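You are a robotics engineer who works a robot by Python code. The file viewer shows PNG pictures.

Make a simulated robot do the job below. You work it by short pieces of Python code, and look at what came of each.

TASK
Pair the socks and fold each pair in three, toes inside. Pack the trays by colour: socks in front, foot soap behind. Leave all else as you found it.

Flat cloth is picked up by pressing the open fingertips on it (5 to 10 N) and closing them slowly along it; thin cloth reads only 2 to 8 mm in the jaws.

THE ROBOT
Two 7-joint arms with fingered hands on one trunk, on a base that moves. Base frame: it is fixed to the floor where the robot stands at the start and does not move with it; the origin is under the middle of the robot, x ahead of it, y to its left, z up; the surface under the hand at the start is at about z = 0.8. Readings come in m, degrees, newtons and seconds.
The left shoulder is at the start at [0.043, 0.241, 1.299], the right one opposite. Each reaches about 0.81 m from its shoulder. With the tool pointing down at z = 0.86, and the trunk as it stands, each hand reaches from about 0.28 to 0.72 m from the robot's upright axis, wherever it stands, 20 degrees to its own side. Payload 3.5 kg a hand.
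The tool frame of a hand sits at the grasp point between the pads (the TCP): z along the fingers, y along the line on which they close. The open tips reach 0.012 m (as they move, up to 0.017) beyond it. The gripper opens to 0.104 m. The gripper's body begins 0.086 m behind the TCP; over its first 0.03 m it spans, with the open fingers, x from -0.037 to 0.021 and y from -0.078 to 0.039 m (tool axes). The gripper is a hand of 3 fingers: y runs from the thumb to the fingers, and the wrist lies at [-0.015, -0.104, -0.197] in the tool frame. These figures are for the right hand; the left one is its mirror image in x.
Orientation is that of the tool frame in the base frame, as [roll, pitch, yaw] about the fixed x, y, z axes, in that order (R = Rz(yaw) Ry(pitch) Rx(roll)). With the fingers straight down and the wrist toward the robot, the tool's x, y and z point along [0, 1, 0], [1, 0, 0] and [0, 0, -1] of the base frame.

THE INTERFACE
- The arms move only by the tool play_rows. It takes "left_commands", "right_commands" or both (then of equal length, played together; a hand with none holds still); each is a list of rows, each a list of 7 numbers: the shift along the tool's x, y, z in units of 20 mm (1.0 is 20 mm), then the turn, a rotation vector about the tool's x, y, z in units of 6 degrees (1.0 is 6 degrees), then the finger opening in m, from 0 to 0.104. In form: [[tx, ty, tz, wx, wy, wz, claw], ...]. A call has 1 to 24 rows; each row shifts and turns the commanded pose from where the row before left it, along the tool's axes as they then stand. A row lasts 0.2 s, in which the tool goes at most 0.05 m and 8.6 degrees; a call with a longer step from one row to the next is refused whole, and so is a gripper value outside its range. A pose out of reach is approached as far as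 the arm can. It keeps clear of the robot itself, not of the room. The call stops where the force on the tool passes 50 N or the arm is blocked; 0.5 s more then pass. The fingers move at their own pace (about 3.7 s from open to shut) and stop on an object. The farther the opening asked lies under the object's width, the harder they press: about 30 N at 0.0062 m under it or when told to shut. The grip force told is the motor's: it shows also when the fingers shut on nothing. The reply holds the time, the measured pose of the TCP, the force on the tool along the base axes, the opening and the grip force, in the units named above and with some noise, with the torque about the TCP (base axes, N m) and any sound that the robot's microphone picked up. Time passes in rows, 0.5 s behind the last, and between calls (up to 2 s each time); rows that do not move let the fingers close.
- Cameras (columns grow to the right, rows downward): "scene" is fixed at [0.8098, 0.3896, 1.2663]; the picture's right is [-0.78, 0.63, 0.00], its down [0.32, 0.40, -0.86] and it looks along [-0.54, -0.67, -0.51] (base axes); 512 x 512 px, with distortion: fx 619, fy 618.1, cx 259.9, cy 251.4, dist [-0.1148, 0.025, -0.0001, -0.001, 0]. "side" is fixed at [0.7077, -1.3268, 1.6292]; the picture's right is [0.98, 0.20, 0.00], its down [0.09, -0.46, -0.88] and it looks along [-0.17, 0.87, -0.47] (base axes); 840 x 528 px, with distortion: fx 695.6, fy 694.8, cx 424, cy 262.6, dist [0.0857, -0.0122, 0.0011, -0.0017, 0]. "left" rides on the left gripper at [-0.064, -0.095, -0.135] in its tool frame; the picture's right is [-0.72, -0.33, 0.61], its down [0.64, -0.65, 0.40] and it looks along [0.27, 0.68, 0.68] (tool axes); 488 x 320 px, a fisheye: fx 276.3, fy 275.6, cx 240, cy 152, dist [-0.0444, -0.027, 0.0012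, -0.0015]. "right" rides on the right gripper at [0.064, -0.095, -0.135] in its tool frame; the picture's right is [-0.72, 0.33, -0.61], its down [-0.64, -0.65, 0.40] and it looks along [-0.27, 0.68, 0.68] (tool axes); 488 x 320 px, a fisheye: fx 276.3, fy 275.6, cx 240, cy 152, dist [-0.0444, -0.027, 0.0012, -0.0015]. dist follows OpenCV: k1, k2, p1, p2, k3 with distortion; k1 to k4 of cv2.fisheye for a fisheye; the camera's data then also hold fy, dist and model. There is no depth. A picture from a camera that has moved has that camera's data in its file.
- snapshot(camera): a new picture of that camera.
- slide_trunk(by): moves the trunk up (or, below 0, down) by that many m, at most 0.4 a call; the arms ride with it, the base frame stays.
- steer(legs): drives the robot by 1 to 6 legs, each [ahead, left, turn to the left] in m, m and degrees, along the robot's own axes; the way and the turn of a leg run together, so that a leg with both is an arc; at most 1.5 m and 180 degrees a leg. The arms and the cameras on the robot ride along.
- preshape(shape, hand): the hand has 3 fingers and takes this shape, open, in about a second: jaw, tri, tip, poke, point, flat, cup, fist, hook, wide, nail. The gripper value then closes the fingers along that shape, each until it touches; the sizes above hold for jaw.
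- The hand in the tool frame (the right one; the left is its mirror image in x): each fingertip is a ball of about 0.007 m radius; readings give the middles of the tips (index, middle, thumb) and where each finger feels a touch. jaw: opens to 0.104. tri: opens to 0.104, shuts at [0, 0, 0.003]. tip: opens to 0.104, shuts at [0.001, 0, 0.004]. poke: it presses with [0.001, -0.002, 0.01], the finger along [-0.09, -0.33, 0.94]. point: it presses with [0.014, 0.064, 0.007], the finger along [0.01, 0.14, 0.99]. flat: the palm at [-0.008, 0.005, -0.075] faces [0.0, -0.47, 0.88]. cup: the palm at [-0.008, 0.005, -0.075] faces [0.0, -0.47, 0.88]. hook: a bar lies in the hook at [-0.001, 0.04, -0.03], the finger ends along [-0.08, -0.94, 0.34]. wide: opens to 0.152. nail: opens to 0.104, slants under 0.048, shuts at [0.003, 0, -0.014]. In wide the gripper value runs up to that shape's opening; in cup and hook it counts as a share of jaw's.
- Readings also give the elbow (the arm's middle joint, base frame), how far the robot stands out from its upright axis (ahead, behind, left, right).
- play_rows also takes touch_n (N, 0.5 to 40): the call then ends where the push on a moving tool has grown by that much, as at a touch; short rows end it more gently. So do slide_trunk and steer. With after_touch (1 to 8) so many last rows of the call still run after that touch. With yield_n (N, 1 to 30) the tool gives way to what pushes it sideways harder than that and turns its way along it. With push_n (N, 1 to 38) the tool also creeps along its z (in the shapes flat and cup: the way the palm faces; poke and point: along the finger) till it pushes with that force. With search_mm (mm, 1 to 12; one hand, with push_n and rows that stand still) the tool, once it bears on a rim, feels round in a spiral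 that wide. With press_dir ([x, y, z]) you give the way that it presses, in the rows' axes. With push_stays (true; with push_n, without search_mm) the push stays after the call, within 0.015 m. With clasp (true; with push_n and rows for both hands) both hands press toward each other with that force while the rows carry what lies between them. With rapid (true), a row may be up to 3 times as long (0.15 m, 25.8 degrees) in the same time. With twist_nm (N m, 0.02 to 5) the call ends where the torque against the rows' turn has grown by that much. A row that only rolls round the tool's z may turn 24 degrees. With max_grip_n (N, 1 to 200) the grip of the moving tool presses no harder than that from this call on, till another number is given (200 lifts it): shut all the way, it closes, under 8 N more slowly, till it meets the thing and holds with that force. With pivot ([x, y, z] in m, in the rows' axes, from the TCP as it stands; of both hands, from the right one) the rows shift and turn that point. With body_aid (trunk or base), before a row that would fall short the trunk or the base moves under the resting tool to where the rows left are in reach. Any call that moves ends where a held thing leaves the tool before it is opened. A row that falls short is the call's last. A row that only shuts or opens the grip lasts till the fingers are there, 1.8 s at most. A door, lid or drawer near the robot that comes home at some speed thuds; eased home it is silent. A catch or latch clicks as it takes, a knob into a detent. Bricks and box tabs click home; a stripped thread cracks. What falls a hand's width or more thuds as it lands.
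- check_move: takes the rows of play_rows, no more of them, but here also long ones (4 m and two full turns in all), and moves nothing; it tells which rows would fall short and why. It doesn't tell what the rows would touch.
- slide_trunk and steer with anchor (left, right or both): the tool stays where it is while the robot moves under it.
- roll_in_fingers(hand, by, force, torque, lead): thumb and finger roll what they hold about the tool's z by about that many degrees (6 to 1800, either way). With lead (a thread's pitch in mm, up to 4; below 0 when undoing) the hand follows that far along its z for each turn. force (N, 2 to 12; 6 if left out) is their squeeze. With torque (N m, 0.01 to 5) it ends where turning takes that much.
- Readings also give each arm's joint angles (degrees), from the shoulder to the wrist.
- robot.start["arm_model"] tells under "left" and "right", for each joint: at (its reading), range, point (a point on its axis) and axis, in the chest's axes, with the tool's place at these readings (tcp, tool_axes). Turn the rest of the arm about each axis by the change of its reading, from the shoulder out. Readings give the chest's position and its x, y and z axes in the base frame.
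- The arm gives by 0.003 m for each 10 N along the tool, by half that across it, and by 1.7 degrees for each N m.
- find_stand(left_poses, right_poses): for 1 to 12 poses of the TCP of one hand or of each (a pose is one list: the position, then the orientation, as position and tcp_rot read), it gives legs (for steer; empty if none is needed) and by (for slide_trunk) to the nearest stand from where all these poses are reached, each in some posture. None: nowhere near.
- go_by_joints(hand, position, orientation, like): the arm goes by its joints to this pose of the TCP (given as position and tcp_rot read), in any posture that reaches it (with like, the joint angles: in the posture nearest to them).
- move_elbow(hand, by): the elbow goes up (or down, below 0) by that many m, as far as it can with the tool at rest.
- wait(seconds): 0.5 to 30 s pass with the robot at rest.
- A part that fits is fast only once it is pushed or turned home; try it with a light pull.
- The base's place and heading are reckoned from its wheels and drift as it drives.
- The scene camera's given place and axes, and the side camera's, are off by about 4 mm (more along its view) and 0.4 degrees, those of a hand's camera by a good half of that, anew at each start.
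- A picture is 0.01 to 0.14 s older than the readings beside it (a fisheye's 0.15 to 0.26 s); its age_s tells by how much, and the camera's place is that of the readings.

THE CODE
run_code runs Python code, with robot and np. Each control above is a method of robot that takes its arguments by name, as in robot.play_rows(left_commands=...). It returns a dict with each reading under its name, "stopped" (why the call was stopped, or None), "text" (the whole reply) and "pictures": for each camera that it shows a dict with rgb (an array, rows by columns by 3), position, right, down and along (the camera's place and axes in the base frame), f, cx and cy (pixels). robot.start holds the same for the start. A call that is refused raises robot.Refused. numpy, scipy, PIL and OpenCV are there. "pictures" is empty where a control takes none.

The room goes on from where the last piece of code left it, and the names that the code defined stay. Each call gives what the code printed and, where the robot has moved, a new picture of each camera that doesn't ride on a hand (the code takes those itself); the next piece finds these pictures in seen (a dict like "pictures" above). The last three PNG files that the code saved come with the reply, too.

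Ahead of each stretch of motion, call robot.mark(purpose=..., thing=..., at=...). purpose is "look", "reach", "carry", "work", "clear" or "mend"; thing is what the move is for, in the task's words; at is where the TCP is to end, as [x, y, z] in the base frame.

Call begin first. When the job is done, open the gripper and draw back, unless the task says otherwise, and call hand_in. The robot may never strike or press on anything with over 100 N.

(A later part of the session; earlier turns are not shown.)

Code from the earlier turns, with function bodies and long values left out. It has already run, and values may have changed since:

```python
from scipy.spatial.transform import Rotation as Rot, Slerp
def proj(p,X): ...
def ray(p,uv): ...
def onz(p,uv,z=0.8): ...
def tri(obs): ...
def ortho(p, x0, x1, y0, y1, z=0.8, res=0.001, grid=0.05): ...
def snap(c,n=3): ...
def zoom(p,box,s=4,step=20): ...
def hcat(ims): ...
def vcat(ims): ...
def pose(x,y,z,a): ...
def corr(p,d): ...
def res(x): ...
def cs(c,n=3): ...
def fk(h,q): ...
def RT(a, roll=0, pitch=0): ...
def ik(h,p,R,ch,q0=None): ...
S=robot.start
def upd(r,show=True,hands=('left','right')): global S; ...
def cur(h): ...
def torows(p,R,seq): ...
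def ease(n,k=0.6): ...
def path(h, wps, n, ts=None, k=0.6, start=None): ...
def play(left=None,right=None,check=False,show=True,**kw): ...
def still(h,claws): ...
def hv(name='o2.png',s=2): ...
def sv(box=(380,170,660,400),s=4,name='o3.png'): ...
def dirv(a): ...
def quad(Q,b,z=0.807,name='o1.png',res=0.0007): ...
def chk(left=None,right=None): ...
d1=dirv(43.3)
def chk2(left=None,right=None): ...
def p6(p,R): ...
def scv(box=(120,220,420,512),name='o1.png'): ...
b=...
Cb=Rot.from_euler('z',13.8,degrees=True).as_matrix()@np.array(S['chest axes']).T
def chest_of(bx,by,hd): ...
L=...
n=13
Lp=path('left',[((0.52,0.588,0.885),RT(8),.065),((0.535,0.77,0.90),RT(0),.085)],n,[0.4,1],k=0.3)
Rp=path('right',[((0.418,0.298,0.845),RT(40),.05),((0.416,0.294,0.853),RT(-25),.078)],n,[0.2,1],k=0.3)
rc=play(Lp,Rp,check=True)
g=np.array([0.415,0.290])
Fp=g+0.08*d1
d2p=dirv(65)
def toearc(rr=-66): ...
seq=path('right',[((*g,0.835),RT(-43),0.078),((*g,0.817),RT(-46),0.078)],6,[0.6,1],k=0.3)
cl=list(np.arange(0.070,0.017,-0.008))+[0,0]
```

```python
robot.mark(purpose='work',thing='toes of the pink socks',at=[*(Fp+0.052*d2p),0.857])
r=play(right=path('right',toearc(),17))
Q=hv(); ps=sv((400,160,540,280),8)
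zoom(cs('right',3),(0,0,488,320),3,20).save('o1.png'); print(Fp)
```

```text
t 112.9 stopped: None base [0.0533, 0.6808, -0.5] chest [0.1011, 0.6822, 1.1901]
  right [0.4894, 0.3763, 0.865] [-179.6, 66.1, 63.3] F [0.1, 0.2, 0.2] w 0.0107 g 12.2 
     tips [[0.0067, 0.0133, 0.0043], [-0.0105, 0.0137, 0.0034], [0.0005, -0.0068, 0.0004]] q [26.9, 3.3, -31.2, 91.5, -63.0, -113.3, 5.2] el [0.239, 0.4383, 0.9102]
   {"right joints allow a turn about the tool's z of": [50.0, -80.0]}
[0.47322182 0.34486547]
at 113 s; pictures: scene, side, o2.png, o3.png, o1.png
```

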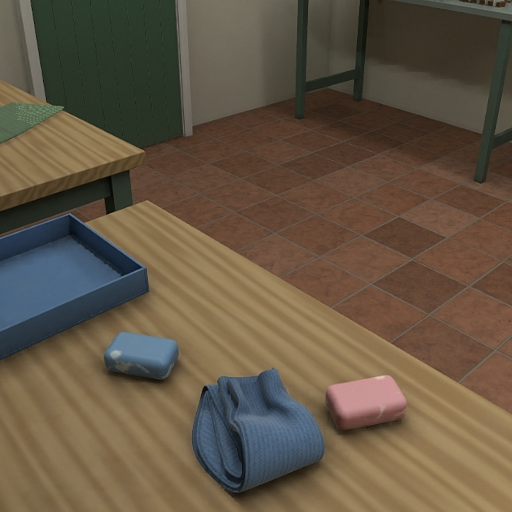

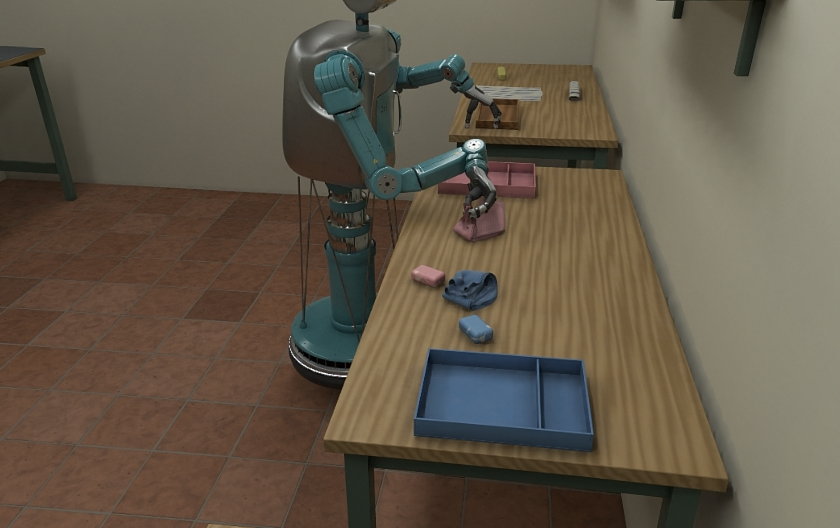

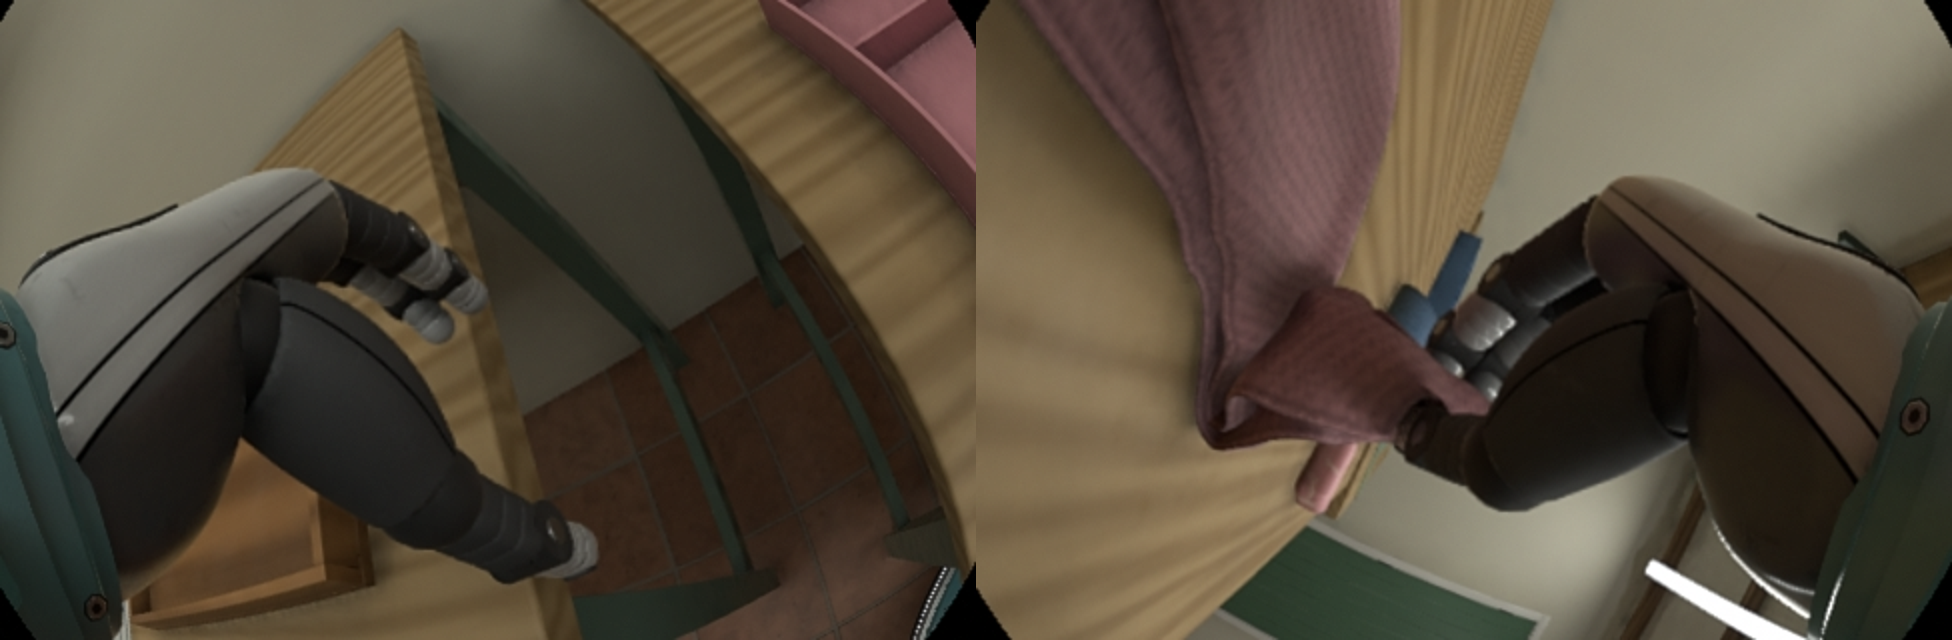

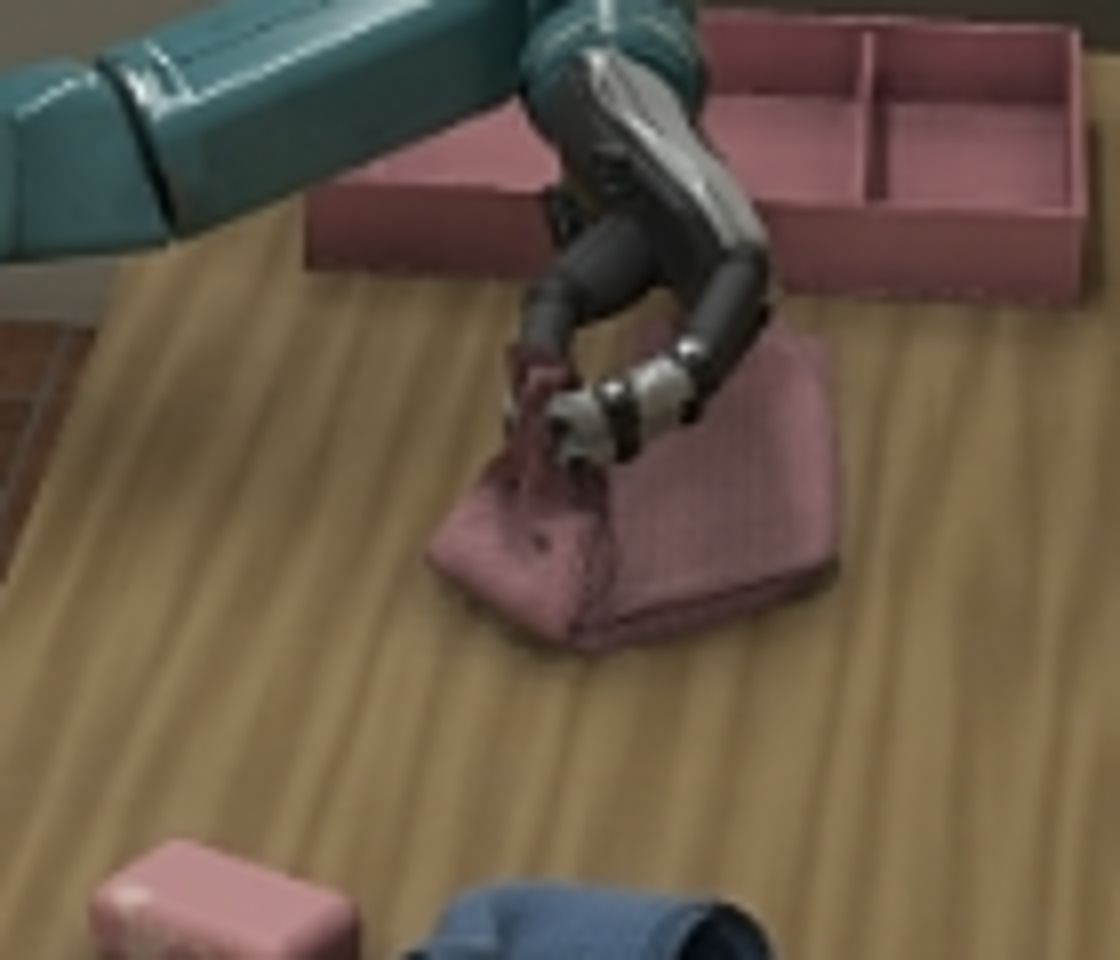

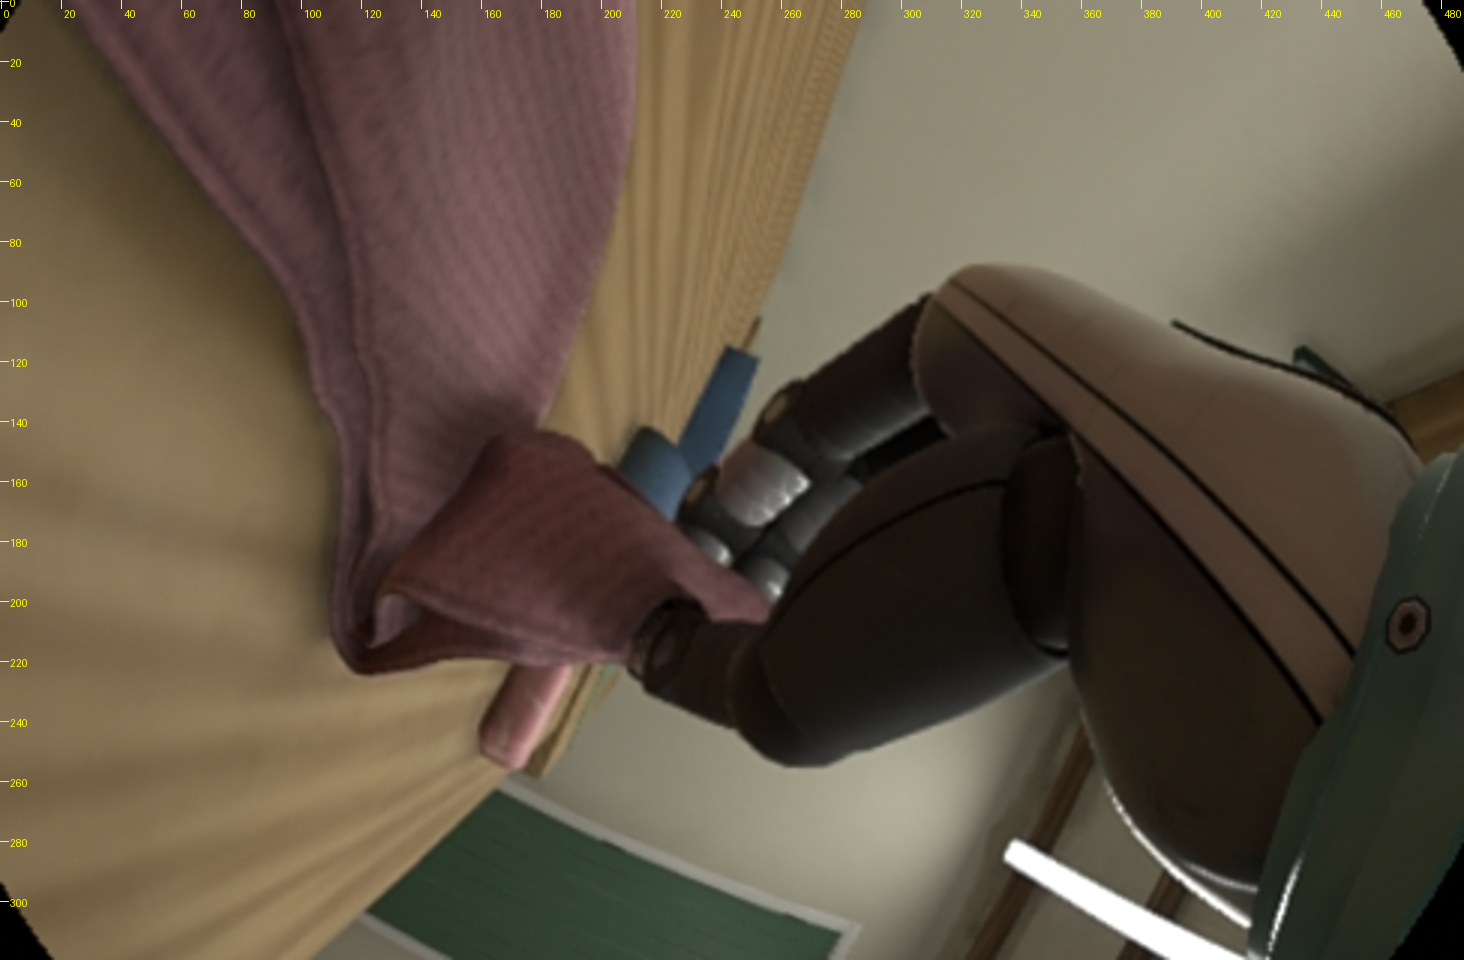

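```python
fp=onz(ps,[(400+575/8-.5,160+638/8-.5),(400+430/8-.5,160+555/8-.5)],0.81); print(fp.round(3), (fp.mean(0)[:2]-[0.386,0.264])@d1)
pr=cs('right'); print(tri([(ps,(400+430/8-.5,160+555/8-.5)),(pr,(118,223))]))
```

```text
[[0.509 0.336 0.81 ]
 [0.452 0.392 0.81 ]] 0.13744100047764057
(array([0.4504798 , 0.39245044, 0.81010299]), [array([-0.3, -0.1]), array([ 0.2, -1.9])])
at 113 s; pictures: none, as the robot has not moved
```

```python
pp=(0.502,0.396,0.858)
seq=path('right',[(pp,RT(-25,-66),0)],4)
chk2(right=seq)
r=play(right=seq)
robot.mark(purpose='clear',thing='toes of the pink socks',at=list(pp))
r=play(right=still('right',[0.03,0.09]))
Q=hv(); ps=sv((400,160,540,280),8)
```

```text
0.6 every row is in reach
t 114.2 stopped: None base [0.0533, 0.6808, -0.5] chest [0.1011, 0.6822, 1.1901]
  right [0.5012, 0.3959, 0.8576] [-179.9, 66.3, 65.1] F [-0.8, -1.1, -0.1] w 0.0107 g 12.0 
     tips [[0.0067, 0.0133, 0.0043], [-0.0105, 0.0137, 0.0034], [0.0005, -0.0068, 0.0004]] q [28.3, 0.9, -32.6, 87.3, -63.1, -111.7, 7.0] el [0.2446, 0.451, 0.9141]
   {"right joints allow a turn about the tool's z of": [50.0, -80.0]}
t 116.2 stopped: None base [0.0533, 0.6809, -0.5] chest [0.1012, 0.6822, 1.1901]
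  right [0.5009, 0.3958, 0.8574] [-179.6, 66.2, 65.5] F [-0.5, 0.8, 0.0] w 0.09 g 0.1 
     tips [[0.0058, 0.0519, 0.004], [-0.0113, 0.0516, 0.0043], [-0.0002, -0.0533, 0.0029]] q [28.2, 0.9, -32.6, 87.4, -63.1, -111.7, 7.0] el [0.2455, 0.4498, 0.9127]
   {'left_mean force': [0.01, 0.04, -0.12], 'right_mean force': [-0.23, -0.02, 0.25], "right joints allow a turn about the tool's z of": [50.0, -80.0]}
at 116 s; pictures: scene, side, o2.png, o3.png
```

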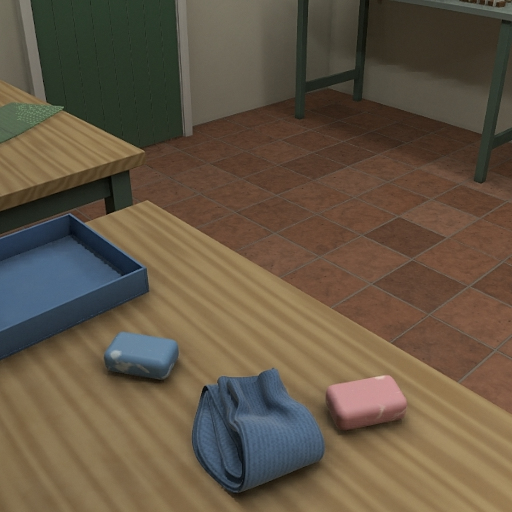

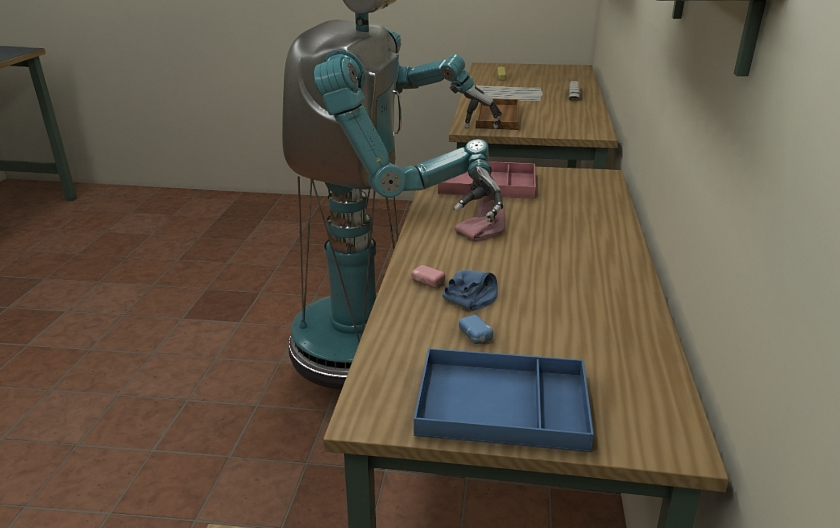

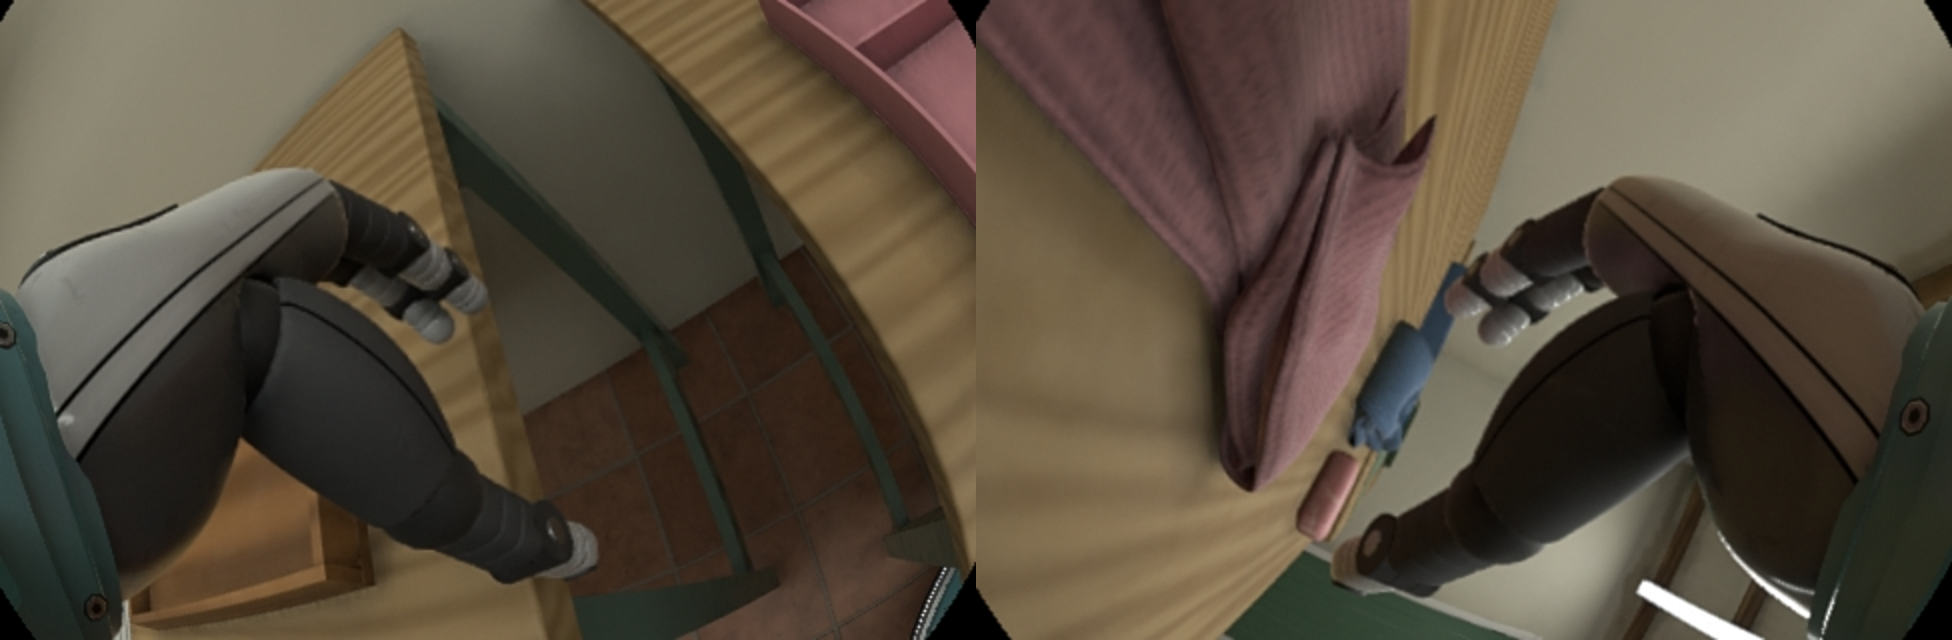

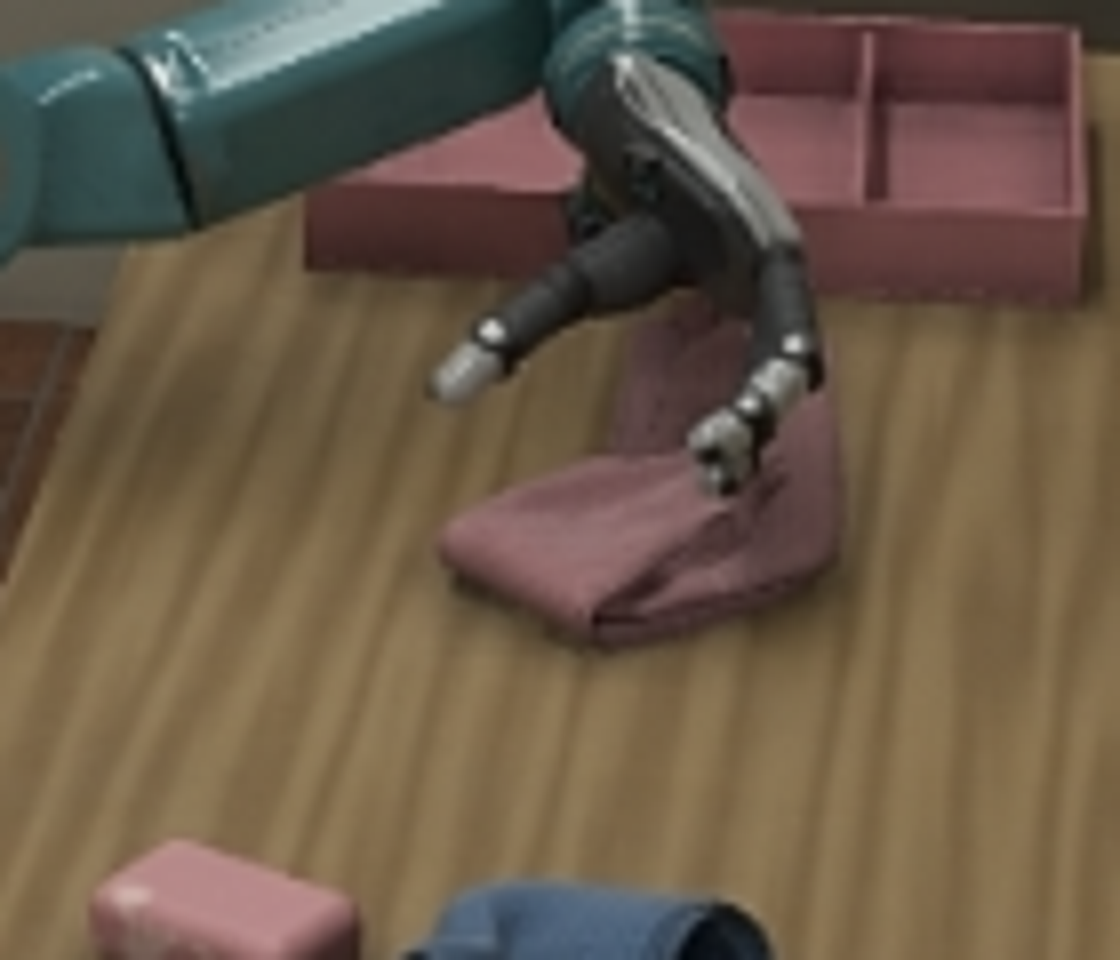

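```python
robot.mark(purpose='reach',thing='cuffs of the pink socks',at=[0.535,0.588,0.811])
r=play(right=path('right',[((0.513,0.44,0.882),RT(-15,-32),0.085)],6,k=0.3))
pa=cs('right')
seq=path('right',[((0.535,0.587,0.856),RT(3,0),0.076)],7,k=0.4); chk2(right=seq)
r=play(right=seq)
pb=cs('right'); ps=sv((400,160,540,280),8)
hcat([zoom(p_,(0,0,488,320),2,20) for p_ in (pa,pb)]).save('o2.png')
b=(0.38,0.68,0.3,0.72)
hcat([ortho(pa,*b,z=0.818,res=0.0005),ortho(pb,*b,z=0.805,res=0.0005)]).save('o1.png')
```

```text
t 117.9 stopped: None base [0.0533, 0.6808, -0.5] chest [0.1009, 0.6823, 1.191]
  right [0.5134, 0.4404, 0.8829] [179.9, 31.8, 74.9] F [-0.3, 0.3, 0.6] w 0.0861 g 0.1 
     tips [[0.0056, 0.0494, 0.0041], [-0.011, 0.049, 0.004], [-0.0003, -0.0491, 0.0027]] q [23.5, -0.6, -23.2, 114.5, -41.3, -106.9, 6.4] el [0.2238, 0.4532, 0.907]
   {"right joints allow a turn about the tool's z of": [50.0, -50.0]}
6.2 every row is in reach
t 119.8 stopped: None base [0.0533, 0.6809, -0.5] chest [0.1009, 0.6822, 1.1907]
  right [0.5312, 0.5863, 0.8538] [-179.9, 0.1, 92.8] F [0.8, -0.2, 0.2] w 0.0771 g 0.1 
     tips [[0.0061, 0.0455, 0.0041], [-0.0113, 0.0452, 0.0041], [0.0005, -0.0447, 0.0035]] q [24.6, 3.7, -29.0, 114.8, -5.0, -94.4, 25.4] el [0.2278, 0.4352, 0.9055]
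   {"right joints allow a turn about the tool's z of": [40.0, -220.0]}
at 120 s; pictures: scene, side, o3.png, o2.png, o1.png
```

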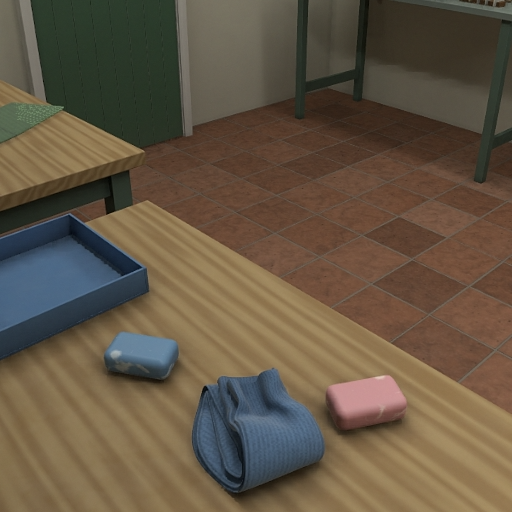

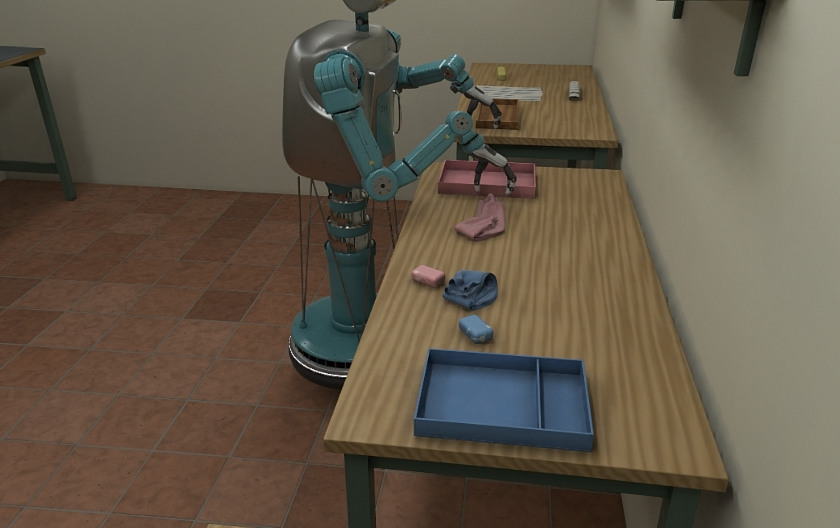

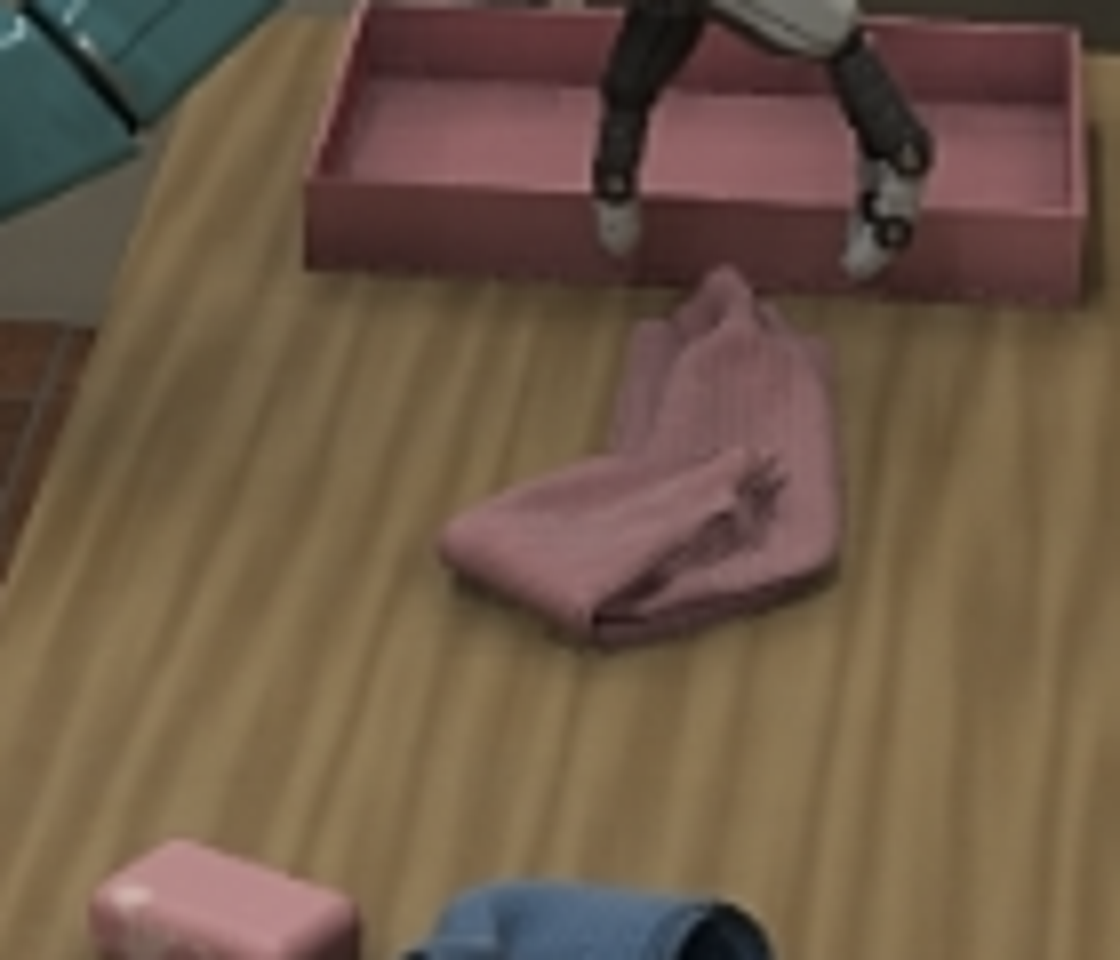

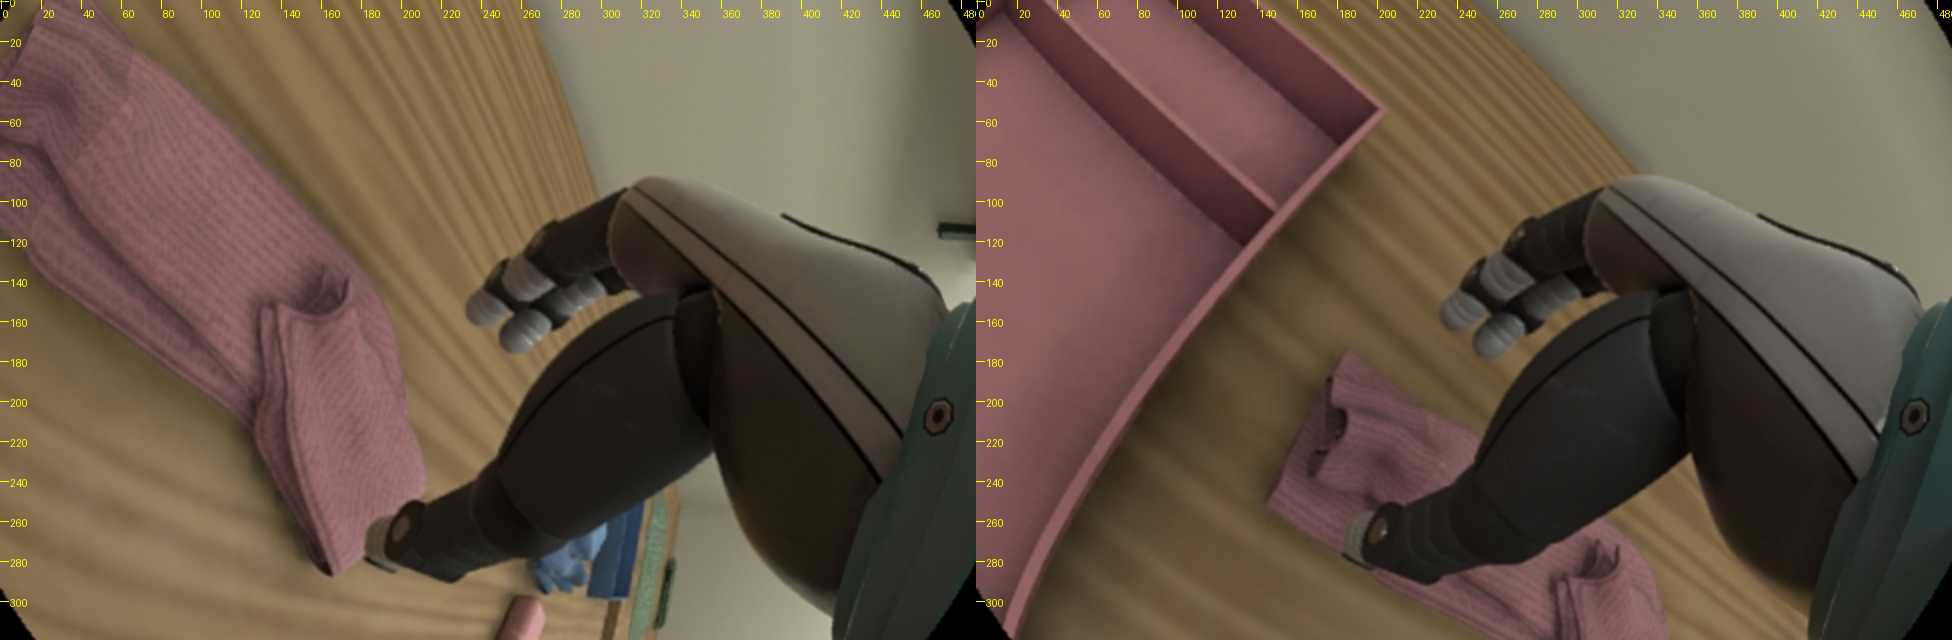

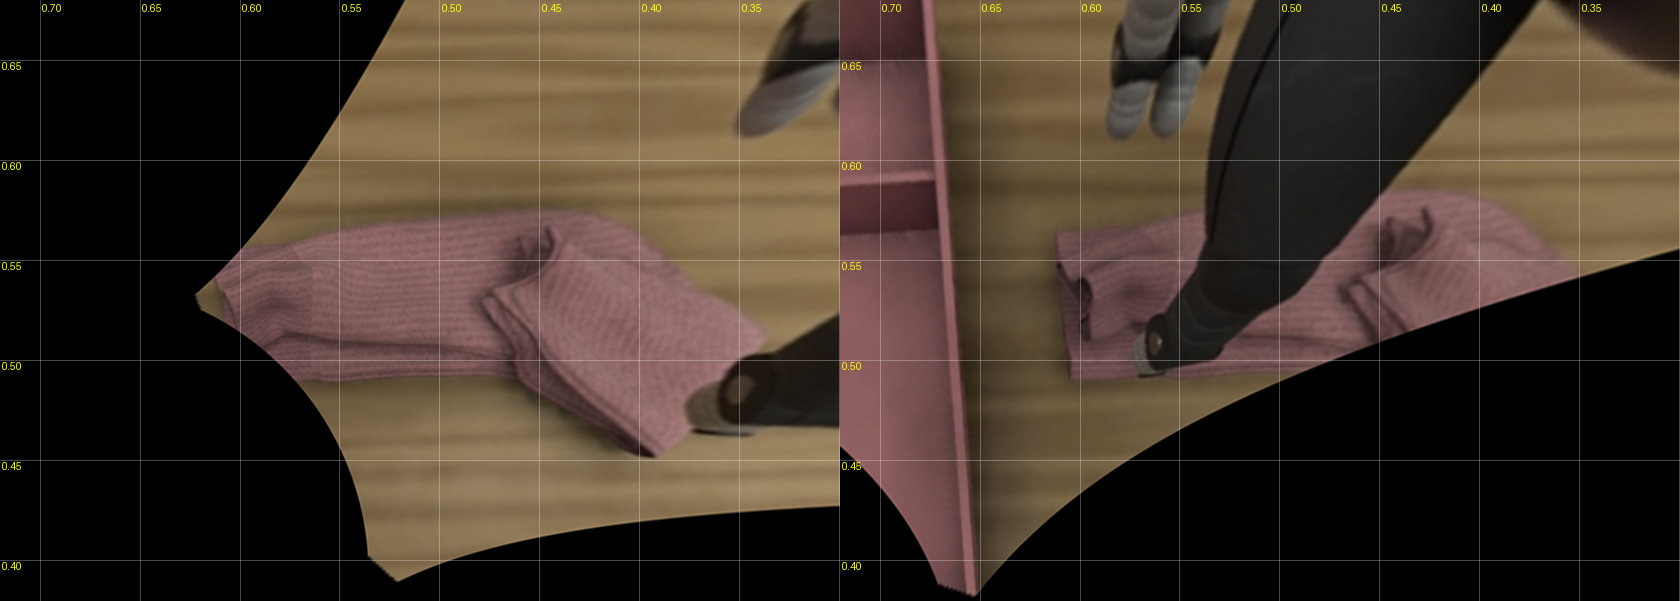

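```python
g=np.array([0.529,0.587])
robot.mark(purpose='reach',thing='cuffs of the pink socks',at=[*g,0.812])
r=play(right=path('right',[((*g,0.835),RT(4),0.052),((*g,0.818),RT(4),0.052)],6,[0.5,1]))
r=play(right=still('right',[0.052]*4),push_n=6)
hv('o1.png')
r=play(right=still('right',[0.044,0.036,0.028,0.02,0,0]),push_n=6,max_grip_n=12)
Q=hv(); ps=sv((400,160,540,280),8)
F2=np.array([0.538,0.487]); e1=dirv(95); e2=dirv(-112); rr=72
W=[((*(F2+0.087*e1),0.855),RT(2,rr*.25),0),((*(F2+0.048*e1),0.889),RT(-3,rr*.6),0),((*F2,0.899),RT(-10,rr*.88),0),((*(F2+0.045*e2),0.886),RT(-18,rr),0),((*(F2+0.072*e2),0.866),RT(-22,rr),0)]
chk2(right=path('right',W,19))
```

```text
t 121.6 stopped: None base [0.0533, 0.6809, -0.5] chest [0.1009, 0.6822, 1.191]
  right [0.5328, 0.5868, 0.8202] [-179.8, 0.0, 93.7] F [0.5, 0.2, 0.1] w 0.0504 g 0.1 
     tips [[0.0054, 0.0318, 0.0039], [-0.0108, 0.0334, 0.0048], [-0.0002, -0.0328, 0.003]] q [27.1, 12.8, -37.7, 111.0, 0.8, -87.6, 35.9] el [0.2385, 0.3892, 0.9133]
   {"right joints allow a turn about the tool's z of": [60.0, -210.0]}
t 122.6 stopped: None base [0.0533, 0.6808, -0.5] chest [0.1005, 0.6822, 1.1911]
  right [0.5333, 0.5857, 0.8125] [179.9, 0.1, 93.9] F [-0.4, -0.1, 5.5] w 0.052 g 0.1 
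     tips [[0.0061, 0.0328, 0.0046], [-0.0108, 0.0334, 0.0048], [0.0004, -0.0334, 0.0027]] q [26.4, 12.9, -37.8, 110.1, 0.3, -86.0, 36.1] el [0.2327, 0.3906, 0.9135]
   {'left_mean force': [0.24, 0.14, 0.14], 'right_mean force': [0.13, -0.01, 0.9], "right joints allow a turn about the tool's z of": [60.0, -210.0]}
t 125.6 stopped: None base [0.0533, 0.6808, -0.5] chest [0.1006, 0.6822, 1.191]
  right [0.5335, 0.5871, 0.8114] [179.7, 0.1, 93.8] F [0.4, -0.4, 6.7] w 0.0151 g 12.0 
     tips [[0.006, 0.0116, 0.0032], [-0.0116, 0.0132, 0.0029], [0.0008, -0.0082, 0.0007]] q [26.2, 12.9, -37.8, 110.1, 0.1, -85.7, 36.2] el [0.2322, 0.3899, 0.9115]
   {'left_mean force': [0.12, -0.04, -0.03], 'right_mean force': [0.94, -0.07, 5.22], "right joints allow a turn about the tool's z of": [60.0, -210.0]}
5.8 every row is in reach
at 126 s; pictures: scene, side, o1.png, o2.png, o3.png
```

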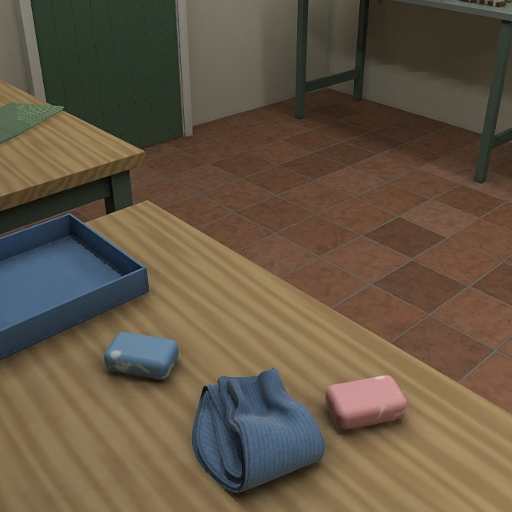

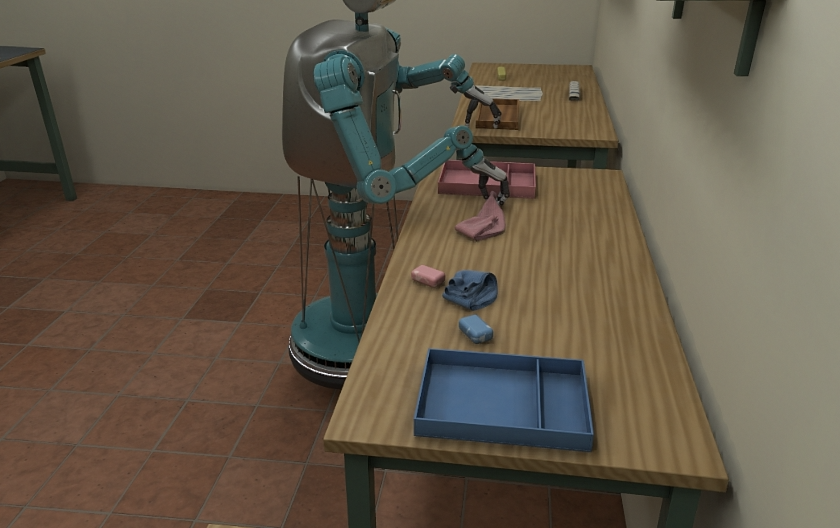

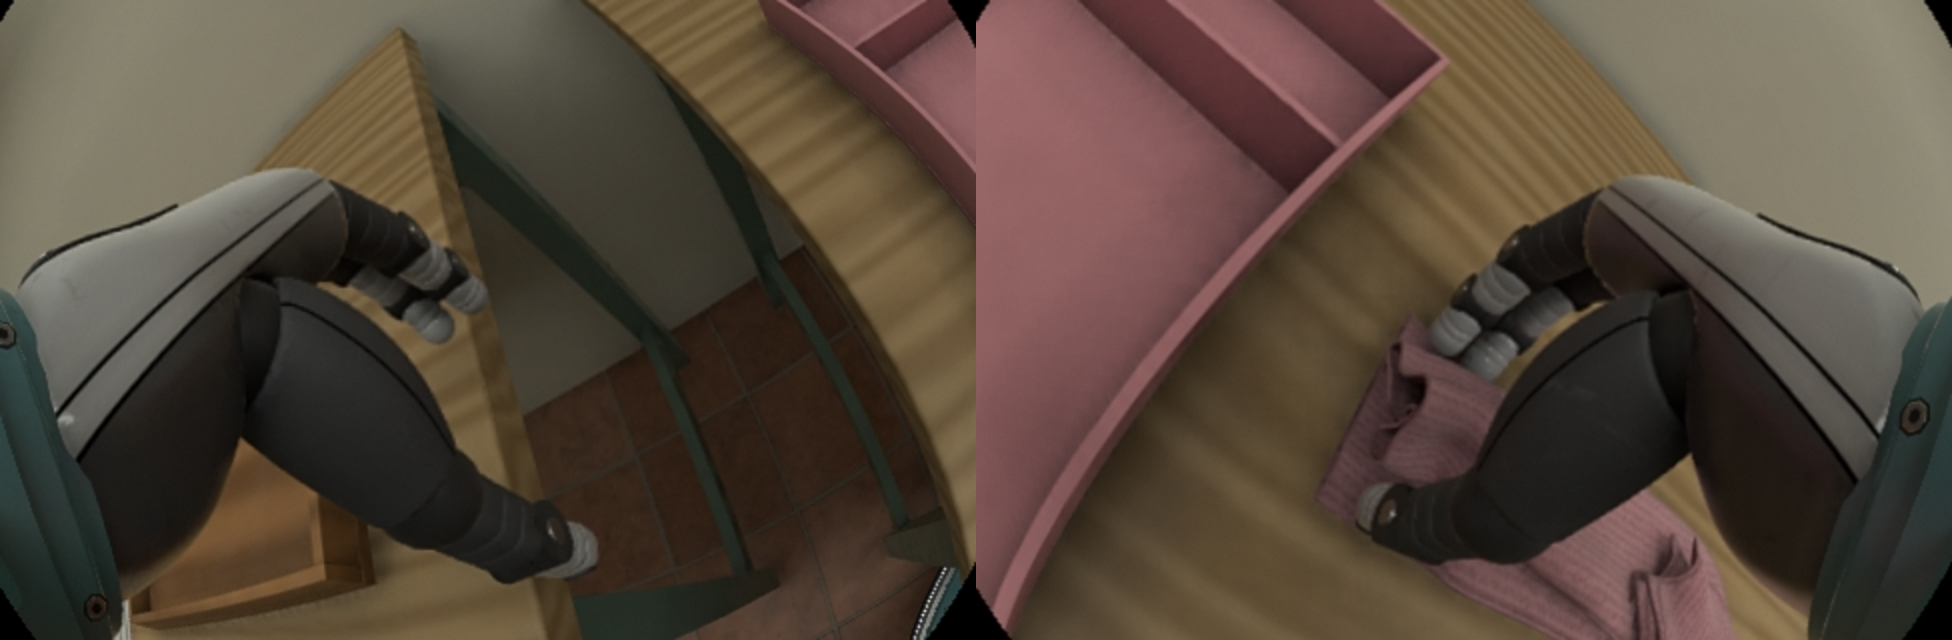

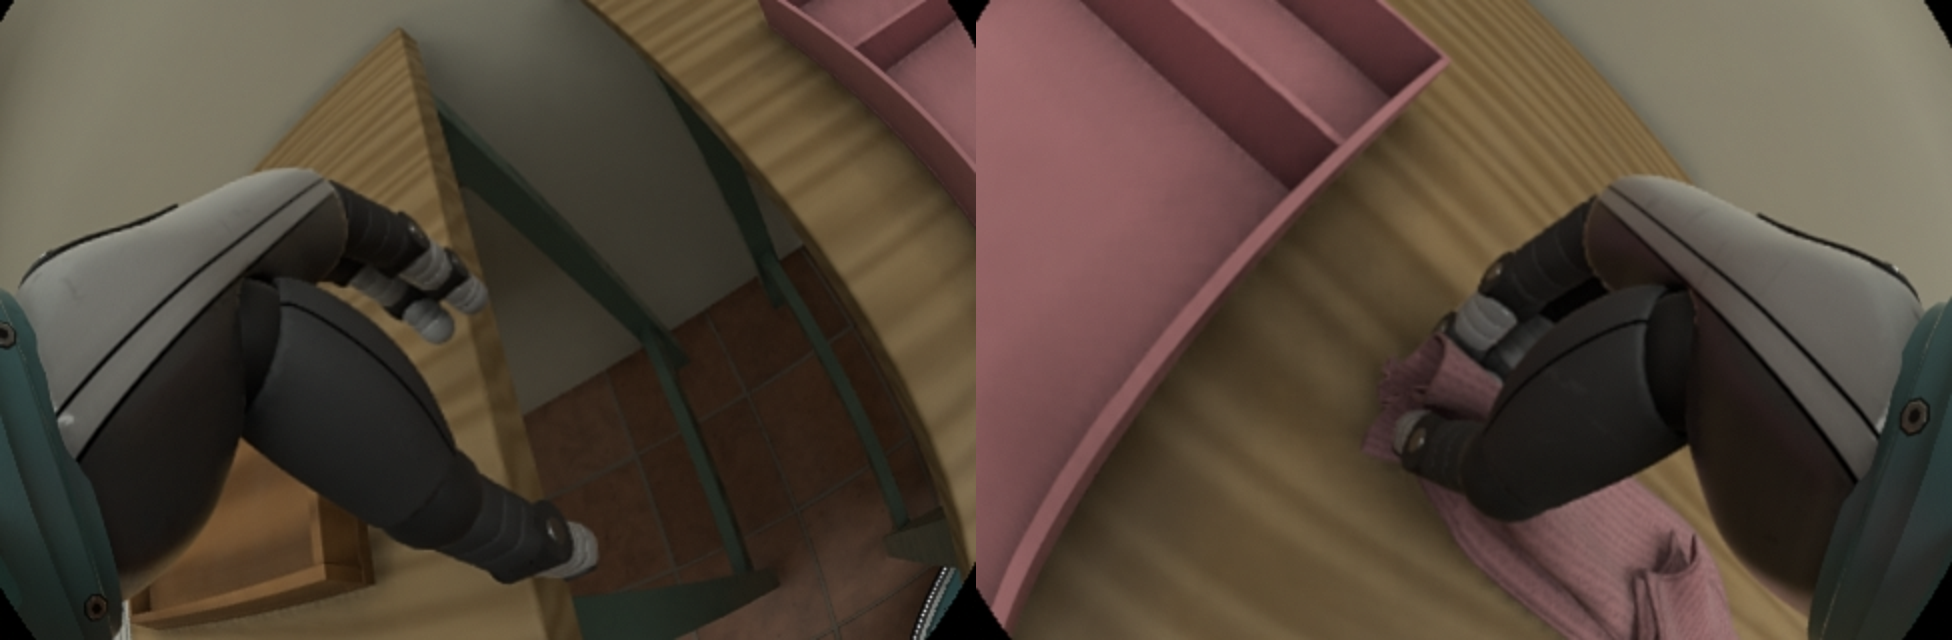

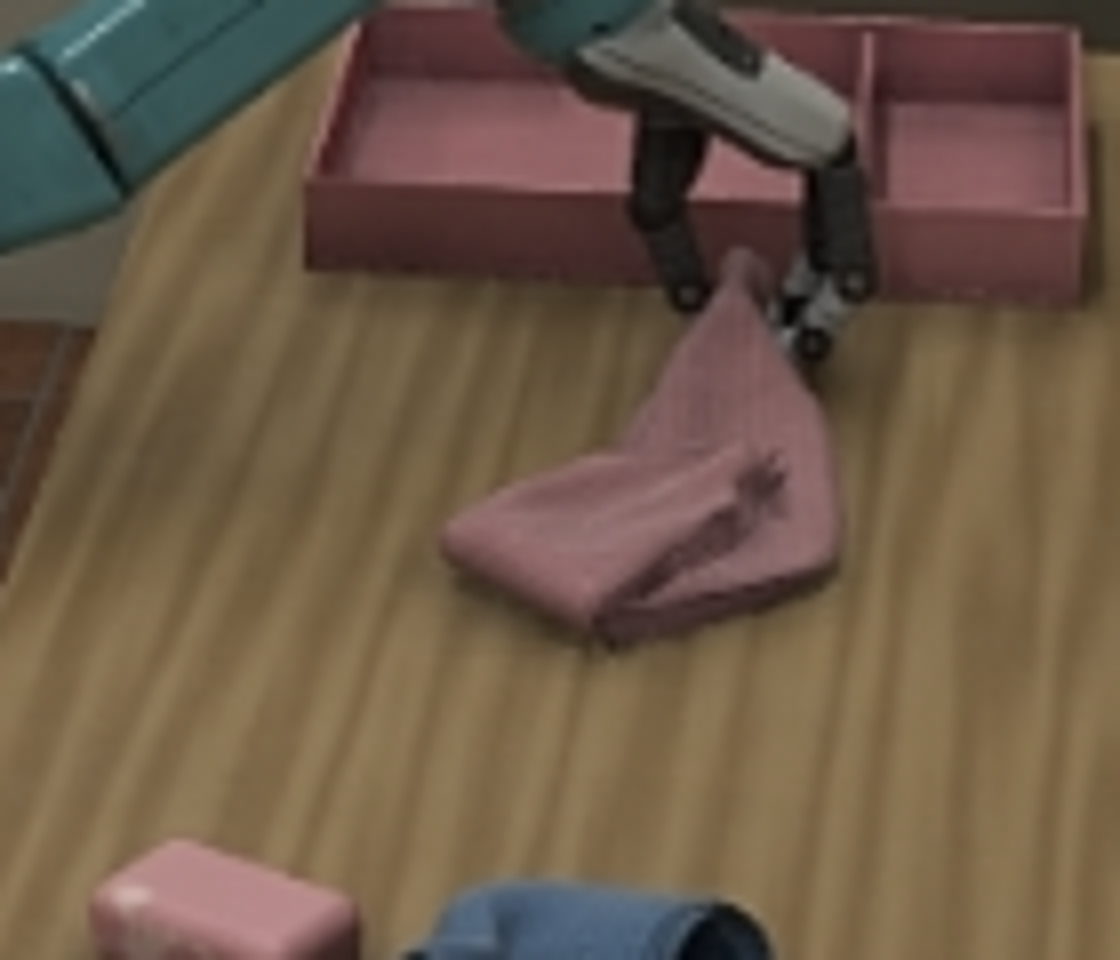

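```python
robot.mark(purpose='work',thing='cuffs of the pink socks',at=[*(F2+0.072*e2),0.86])
r=play(right=path('right',W,19))
Q=hv(); ps=sv((400,160,540,280),8)
ortho(Q['right'],*b,z=0.818,res=0.0005).save('o1.png')
```

```text
t 130.0 stopped: None base [0.0533, 0.6809, -0.5] chest [0.1009, 0.6823, 1.1909]
  right [0.5103, 0.4196, 0.8624] [-179.6, -72.0, 68.0] F [0.2, -0.2, 0.4] w 0.0113 g 12.5 
     tips [[0.0058, 0.0095, 0.0031], [-0.0106, 0.0108, 0.0029], [0.0008, -0.0082, 0.0007]] q [-6.2, 14.7, 19.0, 106.7, 82.1, -48.6, 12.4] el [0.0704, 0.3546, 0.9032]
   {"right joints allow a turn about the tool's z of": [170.0, -160.0]}
at 130 s; pictures: scene, side, o2.png, o3.png, o1.png
```

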